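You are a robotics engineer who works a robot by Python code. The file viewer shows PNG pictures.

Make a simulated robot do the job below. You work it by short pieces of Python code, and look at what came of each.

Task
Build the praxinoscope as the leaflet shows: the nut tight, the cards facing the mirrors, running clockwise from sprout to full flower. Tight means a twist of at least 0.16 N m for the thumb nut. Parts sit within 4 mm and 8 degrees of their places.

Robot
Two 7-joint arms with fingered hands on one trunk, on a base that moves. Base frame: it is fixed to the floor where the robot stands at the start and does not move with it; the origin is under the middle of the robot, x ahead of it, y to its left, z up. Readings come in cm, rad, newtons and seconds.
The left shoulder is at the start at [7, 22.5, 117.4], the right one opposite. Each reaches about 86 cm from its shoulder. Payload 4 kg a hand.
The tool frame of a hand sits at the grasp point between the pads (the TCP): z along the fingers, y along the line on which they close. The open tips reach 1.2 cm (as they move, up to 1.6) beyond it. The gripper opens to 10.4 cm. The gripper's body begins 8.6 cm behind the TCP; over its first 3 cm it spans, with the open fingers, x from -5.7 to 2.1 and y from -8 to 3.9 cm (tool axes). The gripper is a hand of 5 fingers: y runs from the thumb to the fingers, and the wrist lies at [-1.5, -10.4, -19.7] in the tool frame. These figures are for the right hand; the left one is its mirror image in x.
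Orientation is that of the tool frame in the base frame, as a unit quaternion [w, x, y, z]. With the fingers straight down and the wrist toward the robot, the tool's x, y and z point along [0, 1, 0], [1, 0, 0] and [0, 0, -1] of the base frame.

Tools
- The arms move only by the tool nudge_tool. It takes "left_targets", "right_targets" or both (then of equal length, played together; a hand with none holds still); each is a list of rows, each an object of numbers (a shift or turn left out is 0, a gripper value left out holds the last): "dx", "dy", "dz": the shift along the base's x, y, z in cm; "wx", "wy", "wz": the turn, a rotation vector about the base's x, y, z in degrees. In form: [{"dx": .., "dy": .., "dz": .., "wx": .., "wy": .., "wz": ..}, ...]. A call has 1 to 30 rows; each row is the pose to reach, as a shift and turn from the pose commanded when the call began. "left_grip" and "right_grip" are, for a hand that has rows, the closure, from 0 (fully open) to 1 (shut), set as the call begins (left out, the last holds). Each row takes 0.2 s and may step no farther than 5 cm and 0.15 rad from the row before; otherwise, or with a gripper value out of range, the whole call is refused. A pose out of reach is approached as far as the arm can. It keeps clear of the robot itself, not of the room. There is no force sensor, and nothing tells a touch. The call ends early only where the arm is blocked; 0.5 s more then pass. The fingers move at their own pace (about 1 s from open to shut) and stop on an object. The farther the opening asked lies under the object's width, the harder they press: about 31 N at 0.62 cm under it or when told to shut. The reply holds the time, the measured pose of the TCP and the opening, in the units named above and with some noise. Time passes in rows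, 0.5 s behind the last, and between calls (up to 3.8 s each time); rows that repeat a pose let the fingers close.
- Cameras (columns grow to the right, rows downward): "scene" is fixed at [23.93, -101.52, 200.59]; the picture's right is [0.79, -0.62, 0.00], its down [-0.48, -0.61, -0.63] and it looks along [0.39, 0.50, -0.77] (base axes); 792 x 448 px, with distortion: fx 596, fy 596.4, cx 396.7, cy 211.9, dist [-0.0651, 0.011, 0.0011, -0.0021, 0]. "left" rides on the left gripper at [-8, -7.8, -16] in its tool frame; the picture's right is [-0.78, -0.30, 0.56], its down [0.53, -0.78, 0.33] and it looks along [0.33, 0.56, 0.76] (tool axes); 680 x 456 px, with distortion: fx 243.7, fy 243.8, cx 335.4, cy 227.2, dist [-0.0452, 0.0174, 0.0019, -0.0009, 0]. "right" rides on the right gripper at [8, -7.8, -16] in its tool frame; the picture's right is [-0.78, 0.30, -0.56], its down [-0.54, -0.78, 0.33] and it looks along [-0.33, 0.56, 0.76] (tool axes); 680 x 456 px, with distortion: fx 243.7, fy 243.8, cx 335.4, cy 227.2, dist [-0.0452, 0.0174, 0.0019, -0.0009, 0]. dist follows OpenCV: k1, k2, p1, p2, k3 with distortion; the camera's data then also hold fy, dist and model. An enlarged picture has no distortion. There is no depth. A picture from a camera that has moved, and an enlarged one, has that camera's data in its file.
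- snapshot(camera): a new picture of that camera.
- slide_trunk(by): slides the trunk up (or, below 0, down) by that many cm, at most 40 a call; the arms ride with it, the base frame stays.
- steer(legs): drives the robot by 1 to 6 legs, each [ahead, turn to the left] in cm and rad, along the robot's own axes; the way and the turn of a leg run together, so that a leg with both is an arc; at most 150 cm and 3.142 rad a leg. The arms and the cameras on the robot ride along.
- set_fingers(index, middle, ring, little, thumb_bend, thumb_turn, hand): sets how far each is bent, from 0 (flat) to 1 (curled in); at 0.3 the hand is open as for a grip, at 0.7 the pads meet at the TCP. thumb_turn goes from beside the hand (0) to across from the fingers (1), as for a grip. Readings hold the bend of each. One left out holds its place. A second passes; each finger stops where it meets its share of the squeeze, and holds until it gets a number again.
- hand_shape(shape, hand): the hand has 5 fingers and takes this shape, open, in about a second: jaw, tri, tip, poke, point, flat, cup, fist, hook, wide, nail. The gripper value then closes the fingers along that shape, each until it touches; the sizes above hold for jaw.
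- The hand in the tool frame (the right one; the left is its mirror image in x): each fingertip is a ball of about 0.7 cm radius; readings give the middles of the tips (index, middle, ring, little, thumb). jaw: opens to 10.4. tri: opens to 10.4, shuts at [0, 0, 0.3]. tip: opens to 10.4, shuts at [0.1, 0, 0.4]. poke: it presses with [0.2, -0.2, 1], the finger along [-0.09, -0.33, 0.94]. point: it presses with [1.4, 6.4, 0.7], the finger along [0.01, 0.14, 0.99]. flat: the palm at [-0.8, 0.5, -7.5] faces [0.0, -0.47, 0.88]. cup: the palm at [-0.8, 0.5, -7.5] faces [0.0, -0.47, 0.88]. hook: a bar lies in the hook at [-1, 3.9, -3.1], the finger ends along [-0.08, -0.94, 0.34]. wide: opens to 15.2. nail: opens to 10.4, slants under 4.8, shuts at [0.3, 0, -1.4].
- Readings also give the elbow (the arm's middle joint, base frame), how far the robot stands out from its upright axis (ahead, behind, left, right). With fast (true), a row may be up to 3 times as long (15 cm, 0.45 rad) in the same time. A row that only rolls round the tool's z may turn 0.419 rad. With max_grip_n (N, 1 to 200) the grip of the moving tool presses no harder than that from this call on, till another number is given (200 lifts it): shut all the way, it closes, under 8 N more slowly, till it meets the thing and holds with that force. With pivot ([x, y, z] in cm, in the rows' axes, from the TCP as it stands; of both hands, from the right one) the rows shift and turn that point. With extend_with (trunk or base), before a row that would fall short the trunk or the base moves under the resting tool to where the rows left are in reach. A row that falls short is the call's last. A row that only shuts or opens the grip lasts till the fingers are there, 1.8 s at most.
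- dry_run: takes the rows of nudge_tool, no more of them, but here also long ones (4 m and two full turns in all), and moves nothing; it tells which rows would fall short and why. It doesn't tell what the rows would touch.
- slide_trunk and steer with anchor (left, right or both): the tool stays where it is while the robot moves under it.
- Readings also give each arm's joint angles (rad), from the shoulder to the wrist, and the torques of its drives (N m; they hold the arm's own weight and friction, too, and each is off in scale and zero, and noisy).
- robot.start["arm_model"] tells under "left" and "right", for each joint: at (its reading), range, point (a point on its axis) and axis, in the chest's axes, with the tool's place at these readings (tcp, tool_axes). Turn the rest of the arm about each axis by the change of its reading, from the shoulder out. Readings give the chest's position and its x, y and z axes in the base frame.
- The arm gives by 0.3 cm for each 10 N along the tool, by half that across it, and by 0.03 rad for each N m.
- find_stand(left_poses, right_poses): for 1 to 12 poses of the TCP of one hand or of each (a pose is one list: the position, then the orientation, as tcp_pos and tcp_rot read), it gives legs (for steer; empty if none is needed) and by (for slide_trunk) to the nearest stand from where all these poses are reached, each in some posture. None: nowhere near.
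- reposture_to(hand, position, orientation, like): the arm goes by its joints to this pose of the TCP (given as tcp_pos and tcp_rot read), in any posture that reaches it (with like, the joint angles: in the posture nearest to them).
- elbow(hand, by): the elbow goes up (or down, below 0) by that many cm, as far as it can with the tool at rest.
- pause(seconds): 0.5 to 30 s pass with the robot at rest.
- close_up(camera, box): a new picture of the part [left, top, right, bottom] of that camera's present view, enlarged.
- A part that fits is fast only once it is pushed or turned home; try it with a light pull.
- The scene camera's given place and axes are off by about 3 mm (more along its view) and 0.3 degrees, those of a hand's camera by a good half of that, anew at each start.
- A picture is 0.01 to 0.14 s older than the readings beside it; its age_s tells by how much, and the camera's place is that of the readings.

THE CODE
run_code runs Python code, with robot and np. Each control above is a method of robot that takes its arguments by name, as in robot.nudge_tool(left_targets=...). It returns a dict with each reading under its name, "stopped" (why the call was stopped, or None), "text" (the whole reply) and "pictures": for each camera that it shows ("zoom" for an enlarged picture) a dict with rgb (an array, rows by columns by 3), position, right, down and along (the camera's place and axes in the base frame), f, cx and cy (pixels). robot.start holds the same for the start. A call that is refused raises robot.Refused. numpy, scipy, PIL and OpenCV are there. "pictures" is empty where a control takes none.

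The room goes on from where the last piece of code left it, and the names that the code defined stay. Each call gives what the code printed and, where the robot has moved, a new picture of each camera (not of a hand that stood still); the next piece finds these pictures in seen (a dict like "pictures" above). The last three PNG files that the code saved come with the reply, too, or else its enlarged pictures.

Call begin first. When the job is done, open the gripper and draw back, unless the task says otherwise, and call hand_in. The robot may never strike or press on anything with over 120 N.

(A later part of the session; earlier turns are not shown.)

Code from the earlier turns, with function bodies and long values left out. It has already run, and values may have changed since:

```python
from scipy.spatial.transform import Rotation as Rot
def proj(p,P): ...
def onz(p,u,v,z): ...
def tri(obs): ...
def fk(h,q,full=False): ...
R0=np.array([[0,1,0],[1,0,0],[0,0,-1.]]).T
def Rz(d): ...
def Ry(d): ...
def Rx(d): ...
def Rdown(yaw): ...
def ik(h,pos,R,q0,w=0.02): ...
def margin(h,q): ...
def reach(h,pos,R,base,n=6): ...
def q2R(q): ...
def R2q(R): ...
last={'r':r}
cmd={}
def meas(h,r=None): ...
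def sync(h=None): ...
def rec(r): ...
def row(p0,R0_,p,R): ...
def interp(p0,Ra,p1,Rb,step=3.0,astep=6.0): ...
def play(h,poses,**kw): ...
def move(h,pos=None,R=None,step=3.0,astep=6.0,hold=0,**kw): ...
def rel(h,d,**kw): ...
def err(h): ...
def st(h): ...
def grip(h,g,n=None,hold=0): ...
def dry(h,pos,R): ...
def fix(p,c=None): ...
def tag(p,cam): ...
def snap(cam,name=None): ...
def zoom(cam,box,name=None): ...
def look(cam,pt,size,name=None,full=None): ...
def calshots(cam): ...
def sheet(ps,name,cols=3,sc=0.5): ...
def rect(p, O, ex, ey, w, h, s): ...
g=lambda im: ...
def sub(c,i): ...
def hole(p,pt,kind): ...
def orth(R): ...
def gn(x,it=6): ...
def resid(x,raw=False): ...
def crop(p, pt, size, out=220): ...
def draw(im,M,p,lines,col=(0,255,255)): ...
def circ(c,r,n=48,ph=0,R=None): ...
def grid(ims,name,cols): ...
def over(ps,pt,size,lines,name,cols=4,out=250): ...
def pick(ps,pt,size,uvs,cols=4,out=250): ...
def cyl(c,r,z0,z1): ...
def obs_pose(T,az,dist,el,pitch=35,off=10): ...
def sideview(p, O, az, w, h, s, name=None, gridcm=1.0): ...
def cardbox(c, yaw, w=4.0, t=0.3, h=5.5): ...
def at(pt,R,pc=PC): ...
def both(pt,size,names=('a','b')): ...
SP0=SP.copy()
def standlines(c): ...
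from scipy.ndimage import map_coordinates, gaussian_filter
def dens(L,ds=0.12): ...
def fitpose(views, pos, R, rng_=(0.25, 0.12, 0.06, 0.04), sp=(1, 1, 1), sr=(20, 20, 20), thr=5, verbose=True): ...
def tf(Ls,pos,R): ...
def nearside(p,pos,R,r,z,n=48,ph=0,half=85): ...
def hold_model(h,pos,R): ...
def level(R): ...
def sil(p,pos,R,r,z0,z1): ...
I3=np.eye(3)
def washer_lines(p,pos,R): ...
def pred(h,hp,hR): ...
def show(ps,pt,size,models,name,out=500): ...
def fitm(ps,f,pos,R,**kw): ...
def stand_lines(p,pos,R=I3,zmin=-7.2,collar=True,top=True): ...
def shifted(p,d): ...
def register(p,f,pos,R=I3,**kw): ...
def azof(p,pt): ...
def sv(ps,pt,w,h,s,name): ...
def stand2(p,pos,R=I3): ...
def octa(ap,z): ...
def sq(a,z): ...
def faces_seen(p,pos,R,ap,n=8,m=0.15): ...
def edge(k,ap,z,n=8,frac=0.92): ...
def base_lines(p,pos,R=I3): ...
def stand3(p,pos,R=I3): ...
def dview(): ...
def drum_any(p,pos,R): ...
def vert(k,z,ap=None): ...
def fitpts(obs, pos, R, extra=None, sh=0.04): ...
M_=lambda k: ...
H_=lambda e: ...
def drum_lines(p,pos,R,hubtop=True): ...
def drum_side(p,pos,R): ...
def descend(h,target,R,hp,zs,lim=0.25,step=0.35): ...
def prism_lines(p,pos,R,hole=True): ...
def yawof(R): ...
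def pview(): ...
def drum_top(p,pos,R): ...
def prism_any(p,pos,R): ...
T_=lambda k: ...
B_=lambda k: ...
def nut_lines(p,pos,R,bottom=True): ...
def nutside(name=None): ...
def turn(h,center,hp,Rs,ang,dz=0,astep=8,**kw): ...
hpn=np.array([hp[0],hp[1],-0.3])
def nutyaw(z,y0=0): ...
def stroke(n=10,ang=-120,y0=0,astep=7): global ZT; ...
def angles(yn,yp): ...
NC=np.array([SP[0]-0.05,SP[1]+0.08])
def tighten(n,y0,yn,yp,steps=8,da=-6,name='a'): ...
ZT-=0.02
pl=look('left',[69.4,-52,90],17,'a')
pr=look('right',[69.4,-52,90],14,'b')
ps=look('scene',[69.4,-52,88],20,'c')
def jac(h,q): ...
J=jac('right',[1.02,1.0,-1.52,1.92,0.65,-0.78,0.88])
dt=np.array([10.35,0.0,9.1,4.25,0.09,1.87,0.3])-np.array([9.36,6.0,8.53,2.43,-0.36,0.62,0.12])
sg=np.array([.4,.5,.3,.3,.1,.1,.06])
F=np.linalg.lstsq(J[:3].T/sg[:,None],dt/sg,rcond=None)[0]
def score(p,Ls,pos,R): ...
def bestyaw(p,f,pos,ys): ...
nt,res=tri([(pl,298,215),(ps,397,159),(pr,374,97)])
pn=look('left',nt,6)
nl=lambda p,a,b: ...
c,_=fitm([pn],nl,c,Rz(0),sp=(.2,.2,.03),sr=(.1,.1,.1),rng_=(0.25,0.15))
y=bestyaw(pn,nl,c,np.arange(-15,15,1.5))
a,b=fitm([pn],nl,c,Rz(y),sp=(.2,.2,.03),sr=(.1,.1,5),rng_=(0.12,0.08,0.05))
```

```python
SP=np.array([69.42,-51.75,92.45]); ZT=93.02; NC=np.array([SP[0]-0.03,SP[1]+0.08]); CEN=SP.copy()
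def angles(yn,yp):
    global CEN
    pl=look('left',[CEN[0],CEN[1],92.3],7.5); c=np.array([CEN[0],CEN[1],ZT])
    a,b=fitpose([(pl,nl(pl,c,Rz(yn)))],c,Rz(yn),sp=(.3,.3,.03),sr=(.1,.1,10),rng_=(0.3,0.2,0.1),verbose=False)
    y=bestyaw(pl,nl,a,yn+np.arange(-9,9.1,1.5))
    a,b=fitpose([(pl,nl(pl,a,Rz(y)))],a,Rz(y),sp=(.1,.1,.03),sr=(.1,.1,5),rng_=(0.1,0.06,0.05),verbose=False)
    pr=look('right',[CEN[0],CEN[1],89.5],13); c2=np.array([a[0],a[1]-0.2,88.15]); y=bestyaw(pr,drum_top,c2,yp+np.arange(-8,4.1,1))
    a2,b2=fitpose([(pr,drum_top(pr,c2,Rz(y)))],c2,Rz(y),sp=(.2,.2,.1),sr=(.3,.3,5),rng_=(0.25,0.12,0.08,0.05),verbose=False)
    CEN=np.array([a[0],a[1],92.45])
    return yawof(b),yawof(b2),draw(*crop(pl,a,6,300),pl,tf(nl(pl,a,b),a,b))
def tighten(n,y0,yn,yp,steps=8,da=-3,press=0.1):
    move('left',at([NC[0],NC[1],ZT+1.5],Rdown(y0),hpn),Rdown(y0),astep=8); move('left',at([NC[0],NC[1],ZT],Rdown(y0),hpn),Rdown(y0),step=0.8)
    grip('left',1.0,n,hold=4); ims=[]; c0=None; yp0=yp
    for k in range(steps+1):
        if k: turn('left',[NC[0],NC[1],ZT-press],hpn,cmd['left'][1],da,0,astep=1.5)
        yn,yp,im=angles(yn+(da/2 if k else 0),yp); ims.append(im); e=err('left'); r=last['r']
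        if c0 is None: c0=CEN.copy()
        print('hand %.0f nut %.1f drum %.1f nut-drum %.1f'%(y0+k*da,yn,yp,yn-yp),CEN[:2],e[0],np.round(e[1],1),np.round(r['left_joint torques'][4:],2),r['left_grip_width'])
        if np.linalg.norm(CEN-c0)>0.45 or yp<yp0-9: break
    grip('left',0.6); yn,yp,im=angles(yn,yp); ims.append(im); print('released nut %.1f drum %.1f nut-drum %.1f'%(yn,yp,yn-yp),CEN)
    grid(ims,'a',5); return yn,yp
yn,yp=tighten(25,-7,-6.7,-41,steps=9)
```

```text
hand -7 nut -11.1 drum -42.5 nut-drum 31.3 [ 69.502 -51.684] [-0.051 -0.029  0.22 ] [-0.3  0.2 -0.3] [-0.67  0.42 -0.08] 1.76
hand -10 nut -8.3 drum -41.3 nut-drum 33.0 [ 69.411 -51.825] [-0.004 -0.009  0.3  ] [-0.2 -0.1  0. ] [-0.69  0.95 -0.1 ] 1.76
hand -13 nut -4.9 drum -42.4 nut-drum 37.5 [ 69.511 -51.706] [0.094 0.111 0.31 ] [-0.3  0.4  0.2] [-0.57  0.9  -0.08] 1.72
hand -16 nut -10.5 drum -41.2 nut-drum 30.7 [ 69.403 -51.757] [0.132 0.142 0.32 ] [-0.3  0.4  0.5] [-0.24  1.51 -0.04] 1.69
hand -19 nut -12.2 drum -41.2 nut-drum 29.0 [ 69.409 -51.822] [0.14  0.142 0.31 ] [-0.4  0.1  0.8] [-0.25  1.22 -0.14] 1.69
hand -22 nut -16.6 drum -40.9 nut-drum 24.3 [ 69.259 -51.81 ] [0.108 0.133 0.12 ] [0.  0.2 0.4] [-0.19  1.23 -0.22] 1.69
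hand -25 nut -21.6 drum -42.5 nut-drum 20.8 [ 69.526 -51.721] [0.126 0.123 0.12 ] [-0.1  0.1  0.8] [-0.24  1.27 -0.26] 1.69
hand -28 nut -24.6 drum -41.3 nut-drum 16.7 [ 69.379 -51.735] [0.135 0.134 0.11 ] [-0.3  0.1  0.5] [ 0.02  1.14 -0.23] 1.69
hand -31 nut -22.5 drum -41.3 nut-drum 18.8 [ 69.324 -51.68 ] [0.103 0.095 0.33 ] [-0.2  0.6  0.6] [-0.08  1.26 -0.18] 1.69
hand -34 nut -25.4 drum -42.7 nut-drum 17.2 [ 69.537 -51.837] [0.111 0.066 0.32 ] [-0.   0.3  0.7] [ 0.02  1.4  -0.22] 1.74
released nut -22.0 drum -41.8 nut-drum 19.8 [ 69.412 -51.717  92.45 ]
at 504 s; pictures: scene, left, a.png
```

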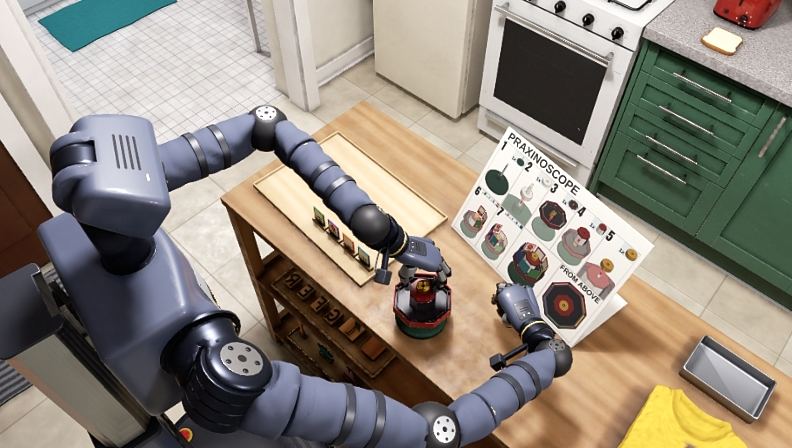

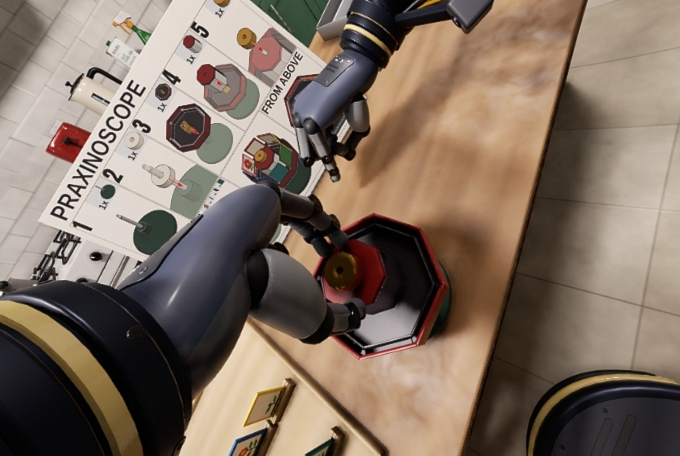

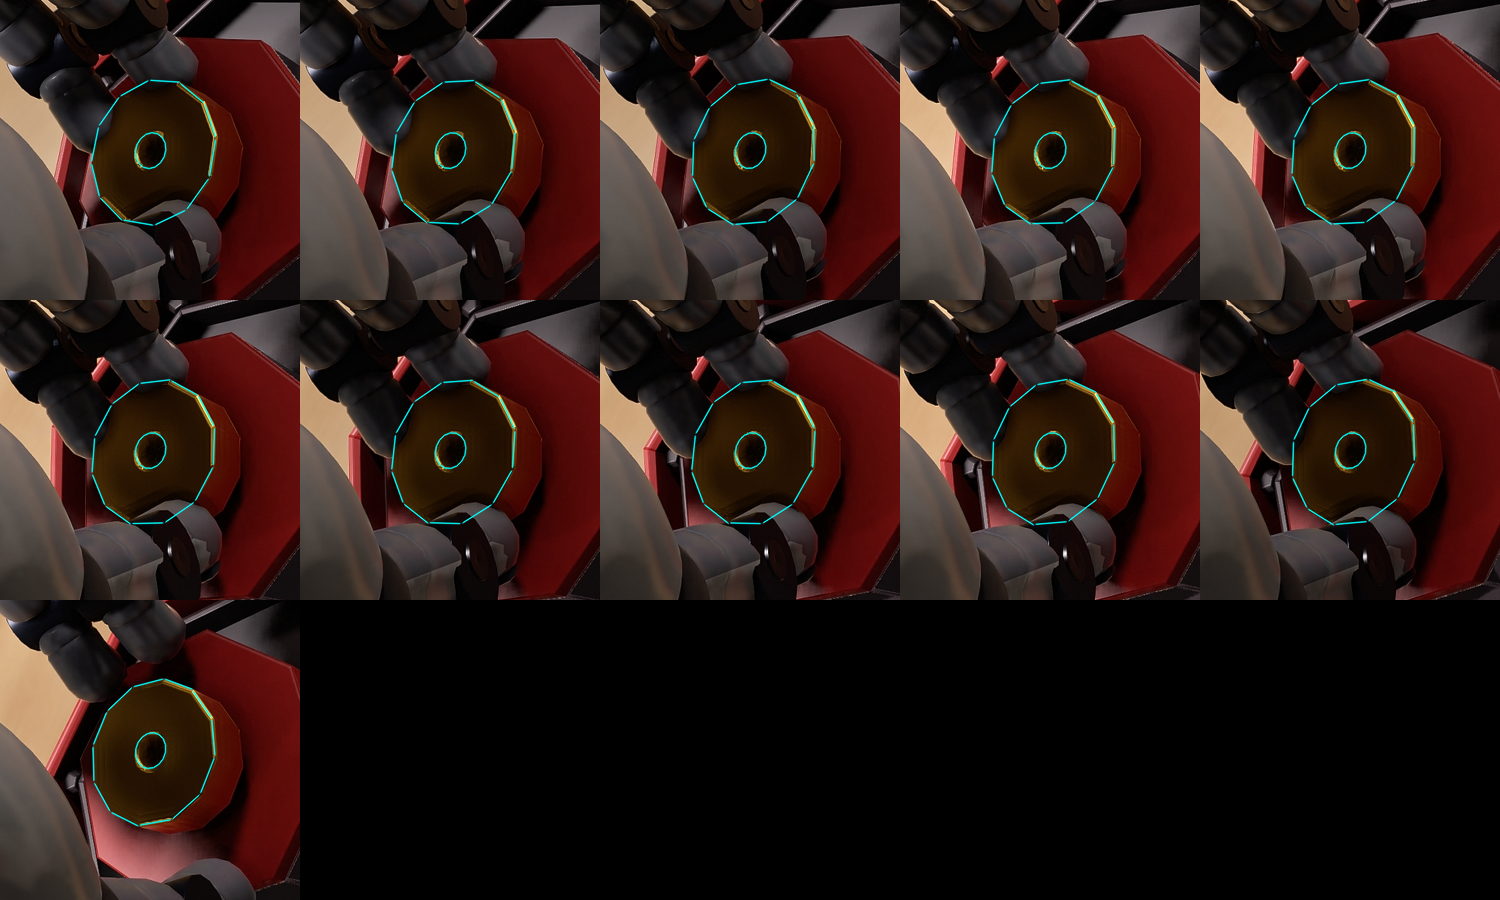

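```python
def avgtq(h,n=14):
    T=[]
    for i in range(n): r=rec(robot.pause(seconds=0.5)); T.append(r[h+'_joint torques'])
    return np.mean(T,0),np.std(T,0)/np.sqrt(n)
def wrench(h,dt):
    J=jac(h,last['r'][h+'_joint angles']); sg=np.array([.35,.35,.25,.25,.06,.06,.025])
    A=J.T/sg[:,None]; x=np.linalg.lstsq(A,dt/sg,rcond=None)[0]; return x,np.sqrt(np.diag(np.linalg.inv(A.T@A)))
NC=np.array([SP[0]+0.03,SP[1]+0.14]); y0=-22; C3=[NC[0],NC[1],ZT]
move('left',at(C3,Rdown(y0),hpn),Rdown(y0),astep=3); base=[]
for k in range(3):
    turn('left',C3,hpn,cmd['left'][1],-6,0,astep=1.5); base.append((avgtq('left')[0],err('left')[1]))
move('left',at(C3,Rdown(y0),hpn),Rdown(y0),astep=3)
grip('left',1.0,28,hold=4); yn=-22; yp=-41.5; ims=[]
for k in range(3):
    turn('left',C3,hpn,cmd['left'][1],-6,0,astep=1.5); t,sd=avgtq('left'); w,s_=wrench('left',t-base[k][0])
    yn,yp,im=angles(yn-2,yp); ims.append(im)
    print('hand',y0-6*(k+1),'nut %.1f drum %.1f'%(yn,yp),CEN[:2],'dyaw',np.round(err('left')[1]-base[k][1],1),'dt',t-base[k][0],'\n   wrench',w,'+-',s_)
    if np.linalg.norm(CEN-SP)>0.5: break
grip('left',0.6); yn,yp,im=angles(yn,yp); ims.append(im); print('released nut %.1f drum %.1f'%(yn,yp),CEN); grid(ims,'a',4); nutside('b')
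```

```text
hand -28 nut -16.6 drum -41.9 [ 69.437 -51.878] dyaw [ 0.2 -0.1  0.6] dt [ 0.589 -2.195  1.215  0.659 -0.136  1.024  0.011] 
   wrench [ 0.516 -4.573  0.902  0.079  0.075 -0.179] +- [0.891 1.292 0.647 0.254 0.189 0.098]
hand -34 nut -23.4 drum -42.9 [ 69.383 -51.775] dyaw [-0.  -0.4  1. ] dt [-0.344 -2.163  0.544  1.666  0.436  0.771 -0.127] 
   wrench [-2.575 -1.745  0.888 -0.071  0.052 -0.347] +- [0.912 1.276 0.644 0.251 0.194 0.092]
hand -40 nut -24.3 drum -38.4 [ 69.279 -51.734] dyaw [-0.2 -0.1  0.3] dt [-3.05  -0.685 -2.569  1.994  1.336 -0.66  -0.096] 
   wrench [-6.317  3.265 -3.161  0.015 -0.004 -0.045] +- [0.943 1.266 0.637 0.249 0.2   0.088]
released nut -33.4 drum -37.3 [ 69.194 -51.728  92.45 ]
at 562 s; pictures: scene, left, a.png, b.png
```

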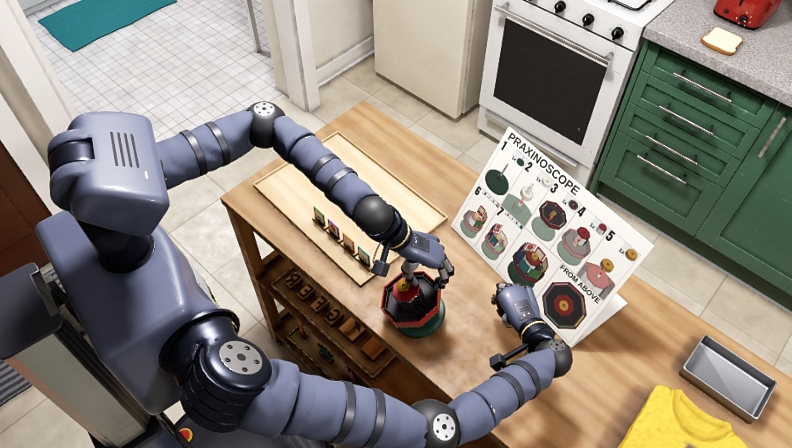

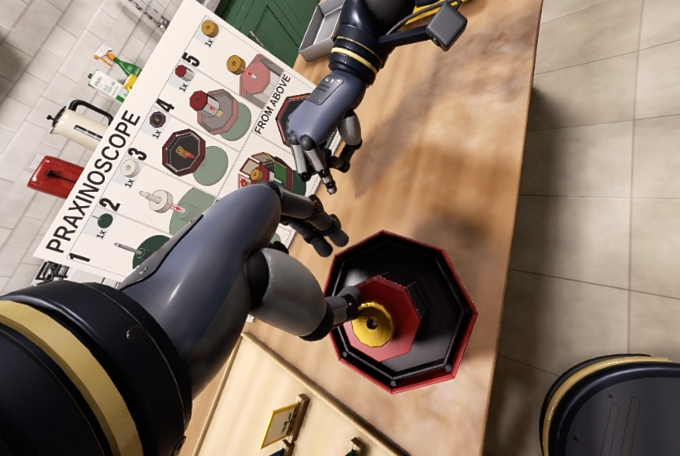

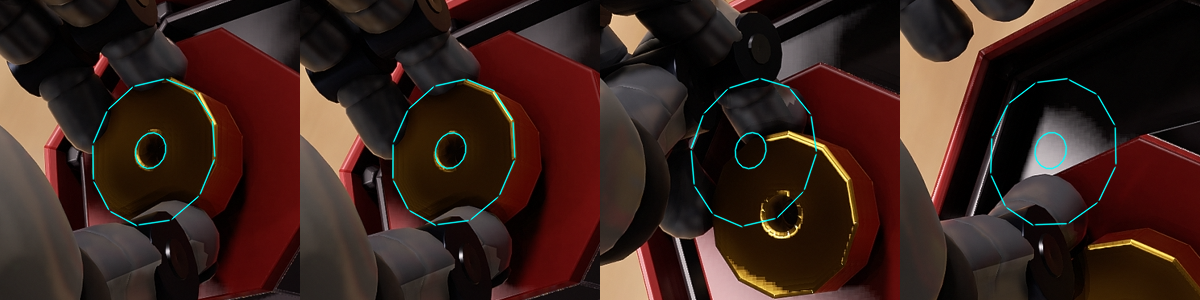

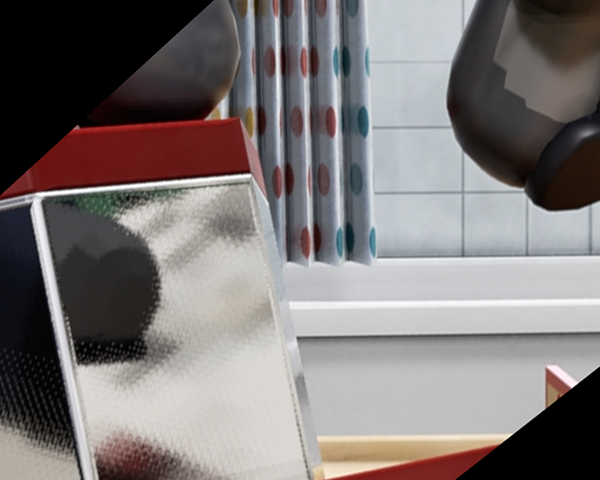

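```python
fr=snap('right'); pr=look('right',[67,-51,88],24,full=fr); sideview(pr,np.array([67,-51,88]),-95,26,20,36,'a',1.0)
ps=look('scene',[68,-51,88],22,'b'); pl=look('left',[66.5,-50,92],12,'c')
r=last['r']; pm,Rm=meas('left'); print(pm,[np.round(pm+Rm@np.array(t),2).tolist() for t in r['left_fingertips']],r['left_joint torques']); st('left')
```

```text
[ 69.71 -51.92  94.1 ] [[71.29, -54.47, 93.72], [72.38, -53.03, 93.71], [70.85, -49.55, 99.69], [71.5, -48.64, 100.14], [68.04, -50.64, 94.04]] [6.78, 0.01, -0.35, 2.37, 1.15, -1.36, -0.33]
left pos [ 69.71 -51.92  94.1 ] err [ 0.237 -0.342  1.38 ] [-0.131  0.824 -0.098] w 3.95 q [ 1.46  0.1  -1.66  1.57  0.96 -1.03  0.93] elb [57.84, -13.57, 116.89]
at 562 s; pictures: a.png, b.png, c.png
```

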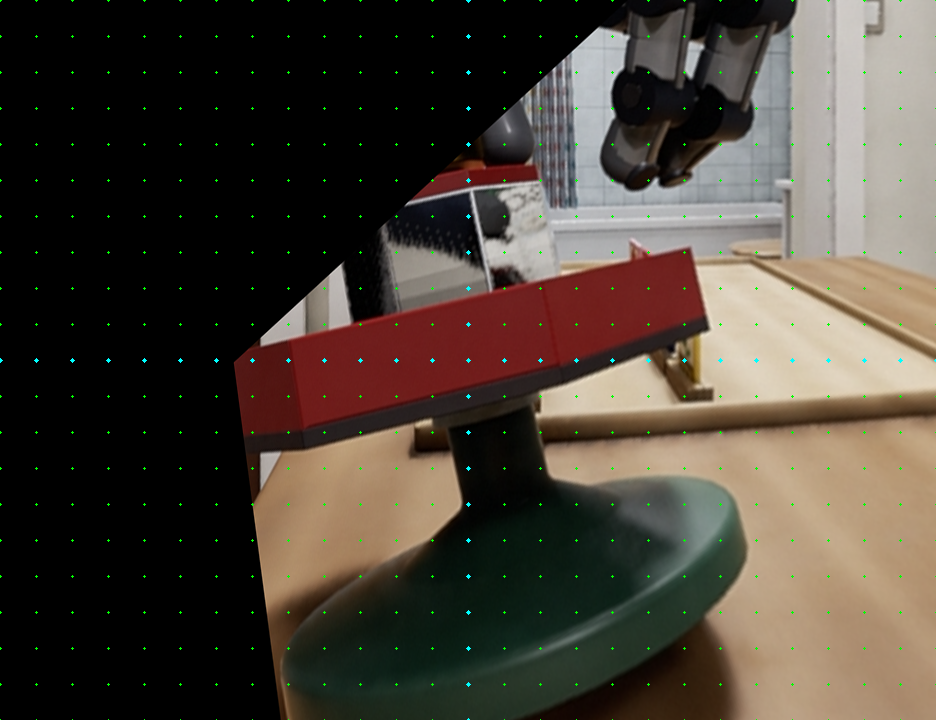

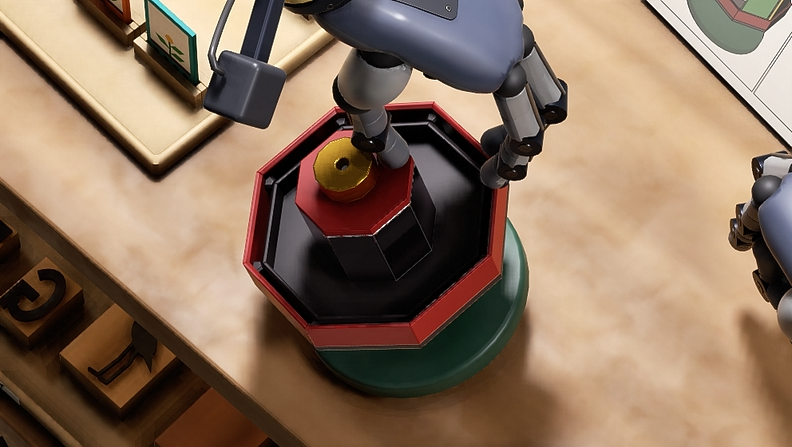

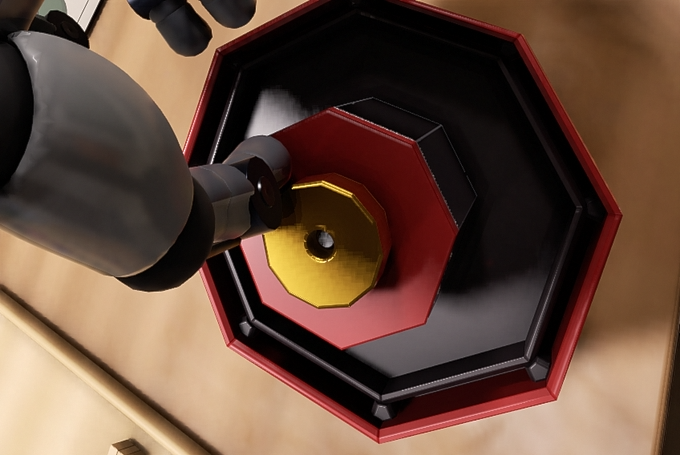

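```python
Rt=Rot.from_rotvec(np.radians(15)*np.cross([0,0,1],[-0.9,0.43,0])).as_matrix()
c=np.array([67.3,-50.8,89.3]); best=None
# drum corners in the scene picture, going counter-clockwise from above
cs=[(436,102),(340,106),(258,173),(244,263),(309,342),(416,336),(500,268),(508,180)]
for y in [-41]:
    V=c+np.array([vert(k,0) for k in range(8)])@(Rt@Rz(y)).T; uv=proj(ps,V); idx=[int(np.argmin(np.linalg.norm(uv-np.array(q),axis=1))) for q in cs]; print(idx)
    cl=[(524,36),(622,215),(556,401),(379,442),(228,345),(216,48)]; uv=proj(pl,V); idl=[int(np.argmin(np.linalg.norm(uv-np.array(q),axis=1))) for q in cl]; print(idl)
obs=[(ps,vert(k,0),q) for k,q in zip(idx,cs)]+[(pl,vert(k,0),q) for k,q in zip(idl,cl)]+[(ps,[0,0,4.92],(342,163)),(pl,[0,0,4.92],(321,243))]
dT,RT_=fitpts(obs,c,Rt@Rz(-41),sh=0.1)
zt=RT_[:,2]; th=np.degrees(np.arccos(zt[2])); u=zt[:2]/np.linalg.norm(zt[:2]); u=np.r_[u,0]
bc=dT-RT_[:,2]*8.08; piv=bc+6*(np.cos(np.radians(th))*u-np.sin(np.radians(th))*np.array([0,0,1]))
print(th,u,'base centre',bc,'pivot',piv,'rest centre',piv-6*u)
```

```text
[1, 2, 3, 4, 5, 6, 7, 0]
[6, 5, 4, 3, 2, 0]
pts [ 66.773 -50.887  89.756] tilt [-12.993   8.356] yaw -45.6 extra [] rms 0.165 shifts [-0.206 -0.285  0.344  0.206  0.285 -0.343]
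15.642195227044311 [-0.841  0.541  0.   ] base centre [ 68.605 -52.065  81.975] pivot [ 63.746 -48.94   80.357] rest centre [ 68.792 -52.185  80.357]
at 562 s; pictures: none, as the robot has not moved
```

```python
p0_,R_=cmd['left']; ims=[]
for i,a in enumerate([0,3,6,9,12,15,17]):
    a_=np.radians(a); d=4.3*np.cos(a_)+13.7*np.sin(a_)-4.3; h=13.7*np.cos(a_)-4.3*np.sin(a_)-13.7
    z=max(94.1-0.15+h-0.45,92.55)
    move('left',np.r_[(p0_+[0.15,-0.15,0]-u*d)[:2],z],R_,step=0.2,hold=1); print(a,err('left')[0],np.round(last['r']['left_joint torques'],1))
    if i%2==0 or i==5:
        pr=look('right',[68,-51,87],24); ims.append(sideview(pr,np.array([68,-51,87]),-95,20,16,22,None,0))
grid(ims,'a',3)
```

```text
0 [ 0.197 -0.212  0.96 ] [11.3  0.1  3.3  1.6  0.4 -0.7 -0.2]
3 [ 0.259 -0.337  0.744] [12.  -0.2  3.1  1.5  0.6 -0.7 -0.4]
6 [ 0.273 -0.26   0.735] [12.6 -1.   4.6  2.2  0.6 -0.4 -0.2]
9 [ 0.379 -0.151  0.631] [12.4 -2.4  4.3  3.   1.  -0.2 -0. ]
12 [ 0.181 -0.002  0.38 ] [13.7 -3.   6.6  3.5  0.7  0.4  0.1]
15 [ 0.178 -0.133  0.42 ] [15.1 -3.   6.9  2.7  0.3  0.5  0.1]
17 [-0.043 -0.167  0.21 ] [15.6 -2.3  6.9  1.  -0.5  0.4 -0. ]
at 573 s; pictures: scene, left, a.png
```

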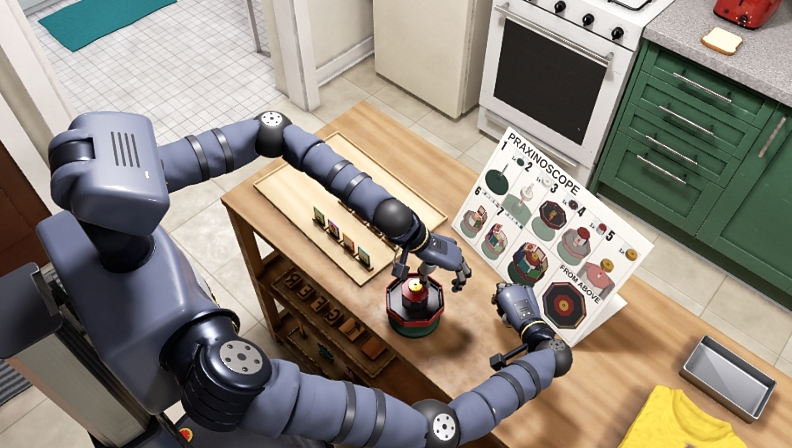

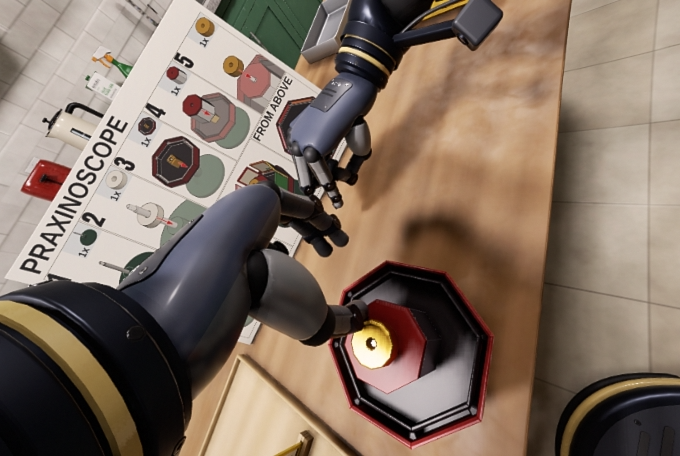

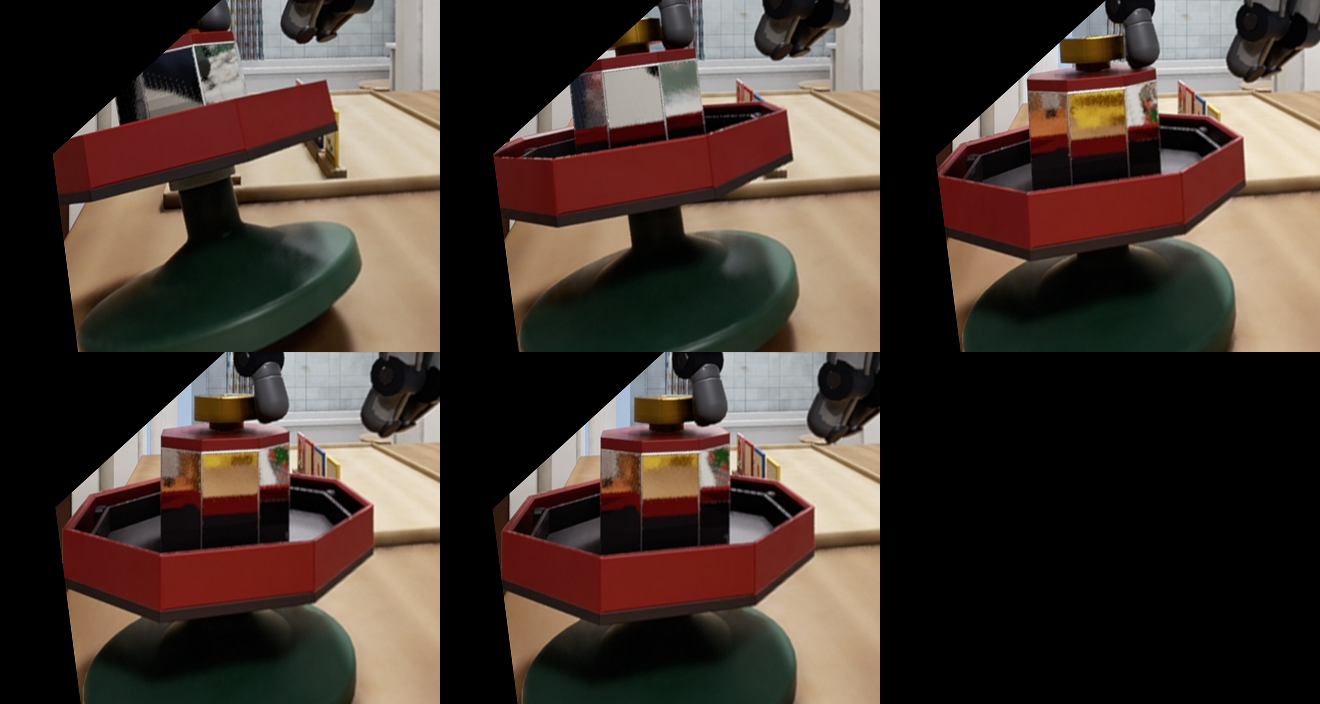

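```python
rel('left',-u*0.6+[0,0,1.0],step=0.4); rel('left',[0,0,4],step=1.5)
move('left',[68.5,-51,97.5],Rdown(-20),hold=1)
def locate(c0,ydr=None,show_=True):
    pl=look('left',[c0[0],c0[1],90],17); pr=look('right',[c0[0],c0[1],89],15); ps=look('scene',[c0[0],c0[1],87],20)
    best=max([(score(ps,base_lines(ps,np.array([x,y,92.45])),np.array([x,y,92.45]),I3),x,y) for x in c0[0]+np.arange(-1.5,1.6,0.3) for y in c0[1]+np.arange(-1.5,1.6,0.3)]) if show_ else (0,c0[0],c0[1])
    a3,_=fitm([ps],base_lines,np.array([best[1],best[2],92.45]),I3,sp=(.3,.3,.001),sr=(.01,.01,.01),rng_=(0.3,0.2,0.12,0.06,0.04))
    return a3,(pl,pr,ps)
SP,(pl,pr,ps)=locate([68.3,-51])
c=np.array([SP[0],SP[1],88.1]); y=bestyaw(pr,drum_top,c,np.arange(-45,0,1.0)); print(y)
for p in (pl,pr,ps): a,b=fitm([p],drum_top,c,Rz(y),sp=(.2,.2,.03),sr=(.3,.3,3),rng_=(0.25,0.12,0.08,0.05))
show((pl,pr,ps),c+[0,0,1],16,[(drum_top,c,Rz(y)),(base_lines,SP,I3)],'a',420)
im=nutside('b'); look('left',SP,5,'c')
```

```text
fit [ 68.282 -50.609  92.45 ] tilt [0. 0.] yaw -0.0 n [113] med 0.003 in 0.96
-34.0
fit [ 68.301 -50.584  88.049] tilt [0.521 0.235] yaw -35.4 n [240] med 0.012 in 0.69
fit [ 68.244 -50.884  88.145] tilt [0.176 0.3  ] yaw -35.1 n [318] med 0.009 in 0.87
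fit [ 68.217 -50.627  88.06 ] tilt [0.37  0.629] yaw -35.4 n [318] med 0.009 in 0.70
at 576 s; pictures: scene, left, a.png, b.png, c.png
```

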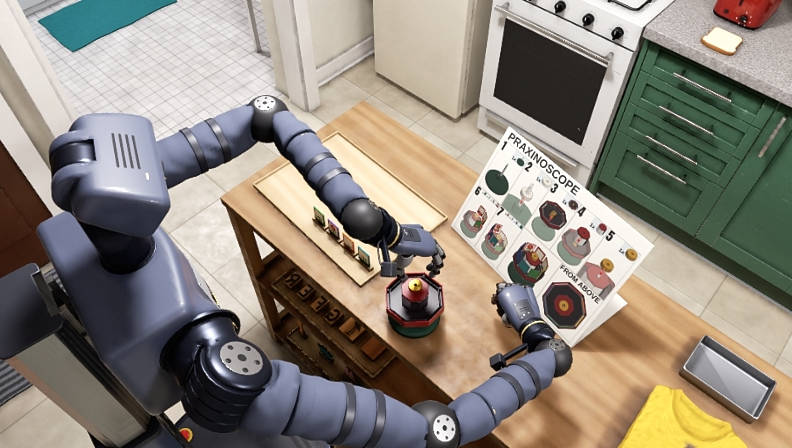

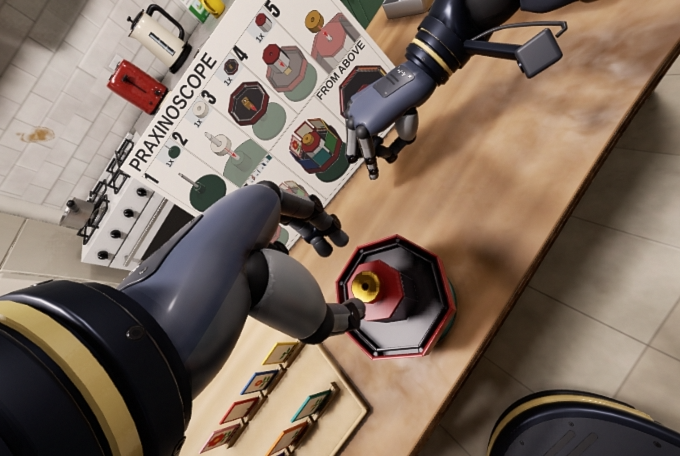

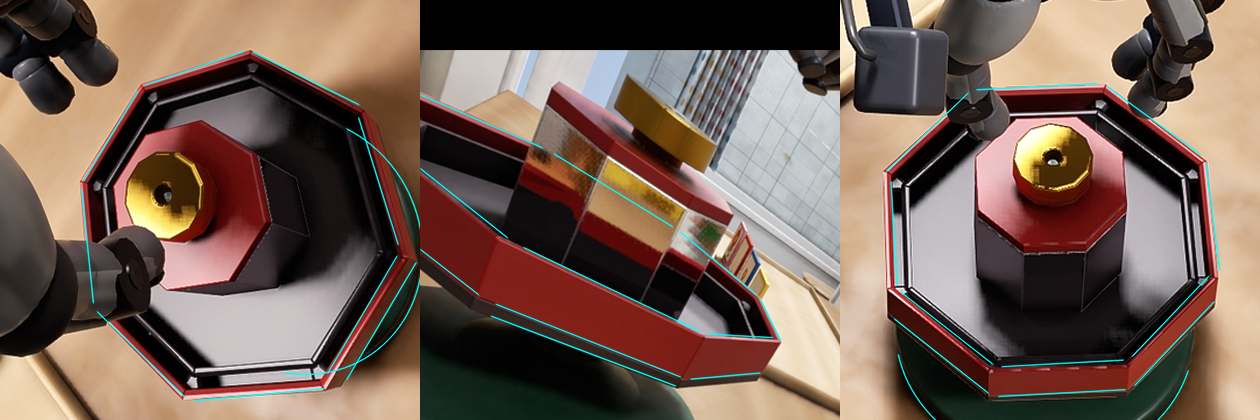

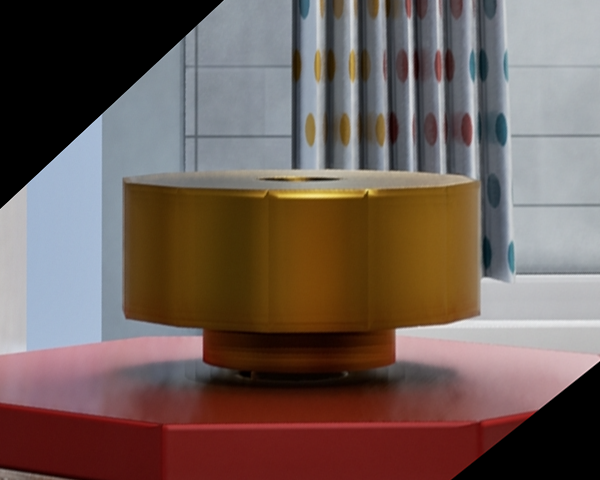

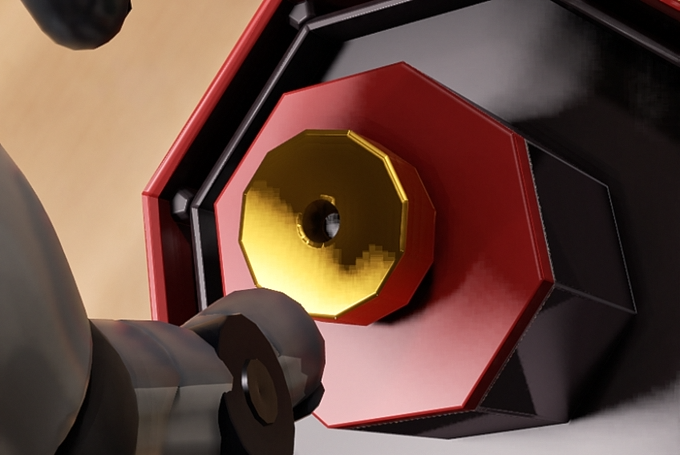

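```python
def sideangles(yd):
    pr=look('right',[SP[0],SP[1],92.3],5); im=sideview(pr,SP,azof(pr,SP),5,4,120,None,0)
    pr=look('right',[SP[0],SP[1],89],15); c=np.array([SP[0],SP[1]-0.25,88.15]); a,b=fitpose([(pr,drum_top(pr,c,Rz(yd)))],c,Rz(yd),sp=(.2,.2,.1),sr=(.3,.3,5),rng_=(0.4,0.25,0.12,0.08,0.05),verbose=False)
    print('drum %.1f'%yawof(b),a); return im[130:420]
ZT=93.02; NC=np.array([SP[0]+0.0,SP[1]+0.1]); C3=[NC[0],NC[1],ZT-0.05]; y0=-18
ims=[sideangles(-35.3)]
move('left',at([NC[0],NC[1],ZT+1.6],Rdown(y0),hpn),Rdown(y0)); move('left',at(C3,Rdown(y0),hpn),Rdown(y0),step=0.8,hold=1); e0=err('left')[1]; t0=np.array(last['r']['left_joint torques'])
grip('left',1.0,25,hold=2)
turn('left',C3,hpn,cmd['left'][1],-18,0,astep=4.5); print(err('left')[1]-e0,np.array(last['r']['left_joint torques'])-t0,last['r']['left_grip_width'])
grip('left',0.6); rel('left',[0,0,3],step=1,hold=1)
ims.append(sideangles(-35.3)); grid(ims,'a',1)
```

```text
drum -35.1 [ 68.249 -50.907  88.153]
[0.108 0.077 0.489] [-0.17 -2.75  0.89  2.07  0.77  1.1  -0.12] 1.86
drum -36.4 [ 68.243 -51.008  88.151]
at 584 s; pictures: scene, left, a.png
```

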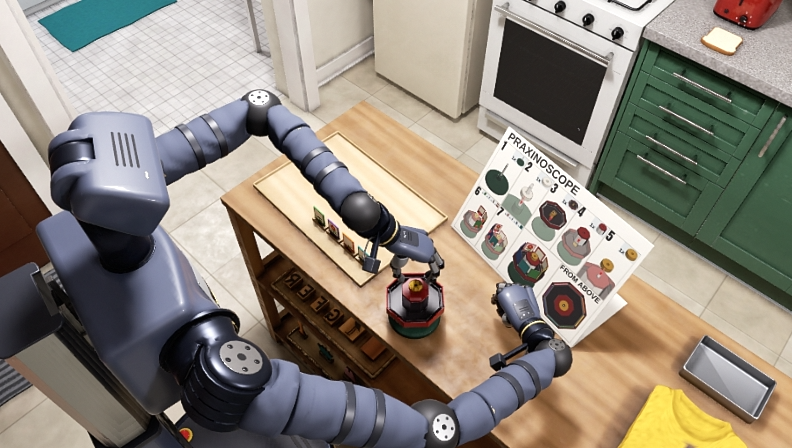

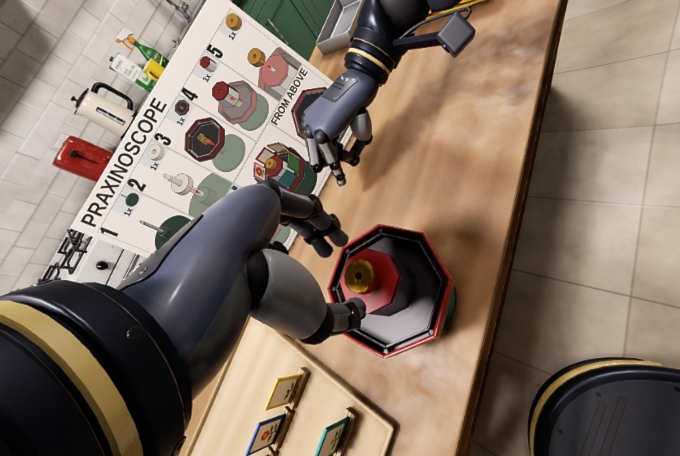

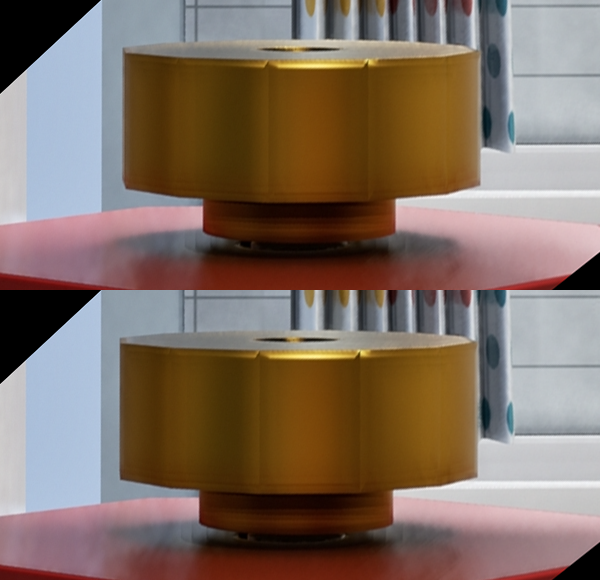

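```python
move('left',[74,-34,103],Rdown(-40))
rel('right',[0,-6,10]); move('right',[66,-70,100],Rdown(15))
r=rec(robot.hand_shape(shape='flat',hand='right')); print(r['right_fingertips']); st('right')
FTP=np.array(r['right_fingertips']); PF=(FTP[0]+FTP[1])/2
RF=Rdown(12); v=Rz(12)@[1,0,0]
b0=np.array([SP[0],SP[1],81.2])-v*8.2
print(at(b0,RF,PF),dry('right',at(b0+[0,0,10],RF,PF),RF)); print(dry('right',at(b0,RF,PF),RF))
look('left',cmd['right'][0]+[0,0,5],30,'a')
```

```text
[[1.15, 9.21, -2.0], [-1.06, 10.43, -1.79], [-3.23, 9.04, -1.72], [-5.64, 6.54, -2.83], [4.28, 5.48, -4.71]]
right pos [ 66.07 -70.02  99.85] err [ 0.07 -0.02 -0.15] [ 0.    -0.     0.527] w 9.61 q [ 1.2   1.46 -1.22  2.16  1.22 -1.    0.53] elb [31.76, -92.75, 119.59]
[ 50.665 -54.4    79.305] right hand would fall short: row 2, 3 (row 2: joint 4 at its end (1 is at the shoulder); short by 2.6 cm and 0.0 rad; the last pose is in reach with the trunk moved by 10.0 cm; with extend_with the robot looks for a place from which the rows are in reach)
right fingertips at the last pose, as now bent (base frame): [[59.5, -51.4, 91.3], [61.1, -53.3, 90.9], [60.2, -55.6, 90.9], [58.5, -58.5, 92.0], [55.2, -49.0, 94.0]]
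every row is in reach
right fingertips at the last pose, as now bent (base frame): [[59.5, -51.4, 81.3], [61.1, -53.3, 80.9], [60.2, -55.6, 80.9], [58.5, -58.5, 82.0], [55.2, -49.0, 84.0]]
at 590 s; pictures: scene, right, left
```

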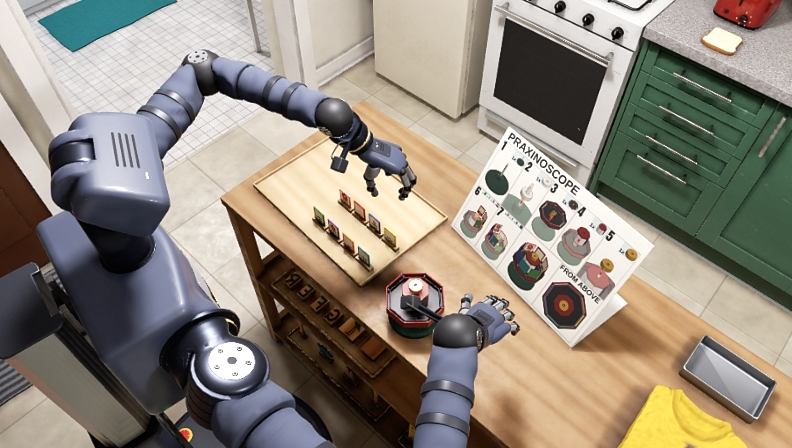

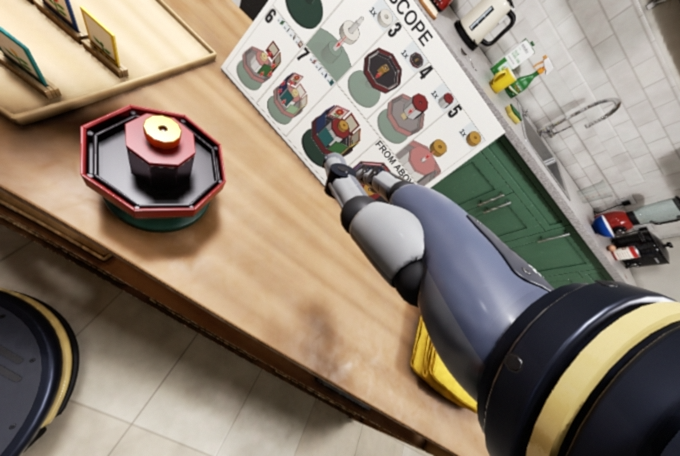

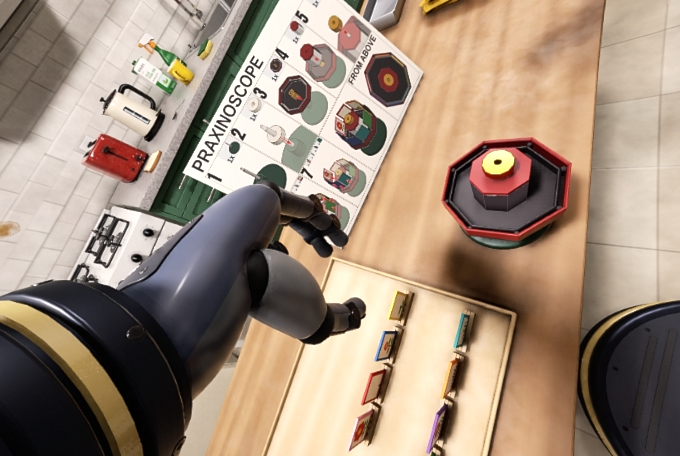

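```python
PF=FTP[1]; RF=Rz(14)@Ry(14)@R0; v=Rz(14)@[1,0,0]
b0=np.array([SP[0],SP[1],81.15])-v*7.9
w1=at(b0+[2,-15,5],RF,PF); w2=at(b0+[-1.5,-4,2.5],RF,PF); w3=at(b0,RF,PF)
for w in (w1,w2,w3): print(w,dry('right',w,RF)[:120])
move('right',w1,RF); st('right'); move('right',w2,RF,step=2); move('right',w3,RF,step=1,hold=1); st('right'); print(last['r']['right_joint torques'])
ps=look('scene',b0+[3,0,3],20,'a'); look('right',b0+[2,0,0],12,'b')
```

```text
[ 52.121 -69.045  86.936] every row is in reach
right fingertips at the last pose, as now bent (base frame): [[61.0, -65.7, 86.6], [62.6, -67.5, 8
[ 48.621 -58.045  84.436] every row is in reach
right fingertips at the last pose, as now bent (base frame): [[57.5, -54.7, 84.1], [59.1, -56.5, 8
[ 50.121 -54.045  81.936] every row is in reach
right fingertips at the last pose, as now bent (base frame): [[59.0, -50.7, 81.6], [60.6, -52.5, 8
right pos [ 52.14 -69.04  86.84] err [ 0.019  0.005 -0.096] [0.168 0.19  0.224] w 0.03 q [ 0.91  1.57 -1.43  2.39  0.87 -0.92  0.8 ] elb [28.01, -93.66, 120.11]
right pos [ 50.23 -53.94  81.81] err [ 0.109  0.105 -0.126] [0.319 0.198 0.115] w 0.03 q [ 0.88  1.01 -1.59  2.42  0.48 -1.33  1.29] elb [40.55, -86.87, 108.47]
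[6.83, 5.59, 5.96, 3.41, -0.62, 0.33, 0.08]
at 595 s; pictures: scene, right, a.png, b.png
```

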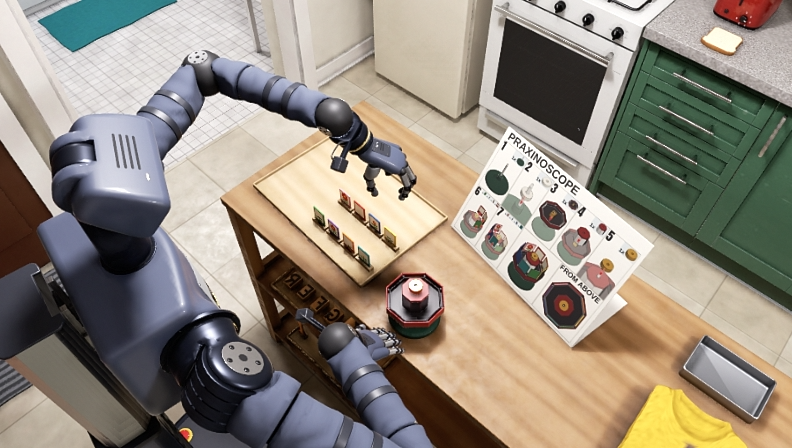

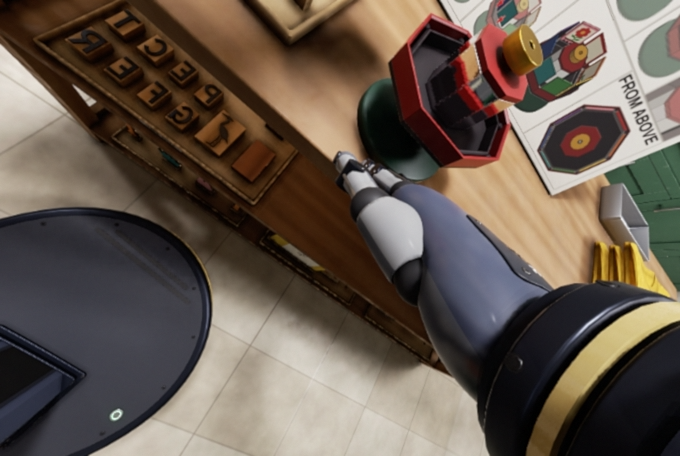

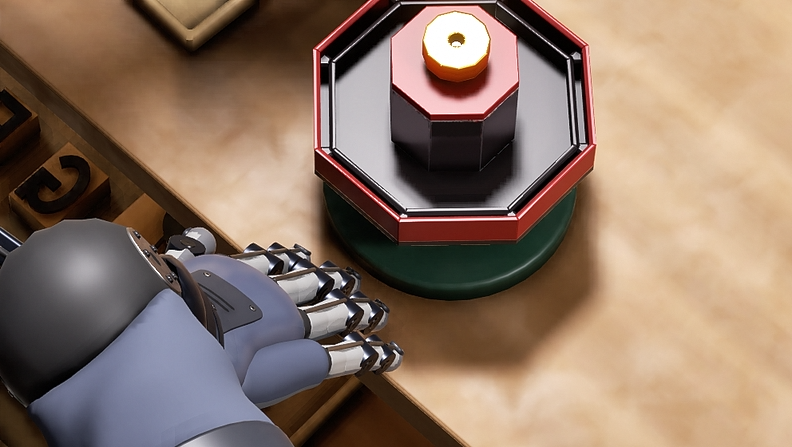

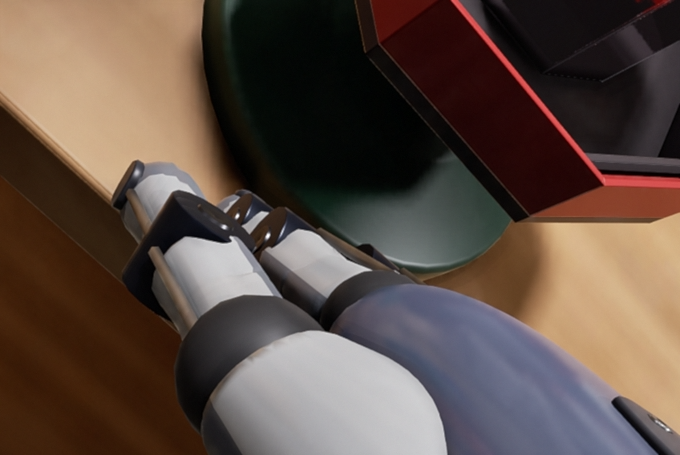

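```python
rel('right',[0,0,-0.12]); t0=np.array(last['r']['right_joint torques'])
for k in range(7):
    rel('right',v*0.5,step=0.25); dt=np.array(last['r']['right_joint torques'])-t0; J=jac('right',last['r']['right_joint angles']); sg=np.array([.4,.5,.3,.3,.1,.1,.06])
    print(err('right')[0],np.linalg.lstsq(J[:3].T/sg[:,None],dt/sg,rcond=None)[0])
rel('right',-v*2,step=0.7); move('right',w2+[1,0,0],RF,step=2); move('right',w1,RF)
S2,(pl,pr,ps)=locate(SP+v*1.9); print(np.linalg.norm(S2-SP0),np.linalg.norm(S2[:2]-[68.3,-54.3]))
```

```text
[ 0.154  0.094 -0.026] [ 0.048 -0.277  1.174]
[ 0.199  0.003 -0.006] [1.013 0.442 0.139]
[-0.186  0.082  0.094] [ 4.312  1.575 -1.846]
[-0.391 -0.019  0.154] [ 9.166  3.158 -5.329]
[-0.596 -0.02  -0.086] [10.918  3.355 -0.279]
[-0.412  0.029 -0.146] [8.338 1.554 1.575]
[-0.617 -0.082  0.104] [10.8    1.999 -2.503]
fit [ 70.251 -50.193  92.45 ] tilt [0. 0.] yaw 0.0 n [117] med 0.005 in 0.98
4.249922583433266 4.547088979903297
at 606 s; pictures: scene, right, 1167_zoom.png, 1170_zoom.png
```

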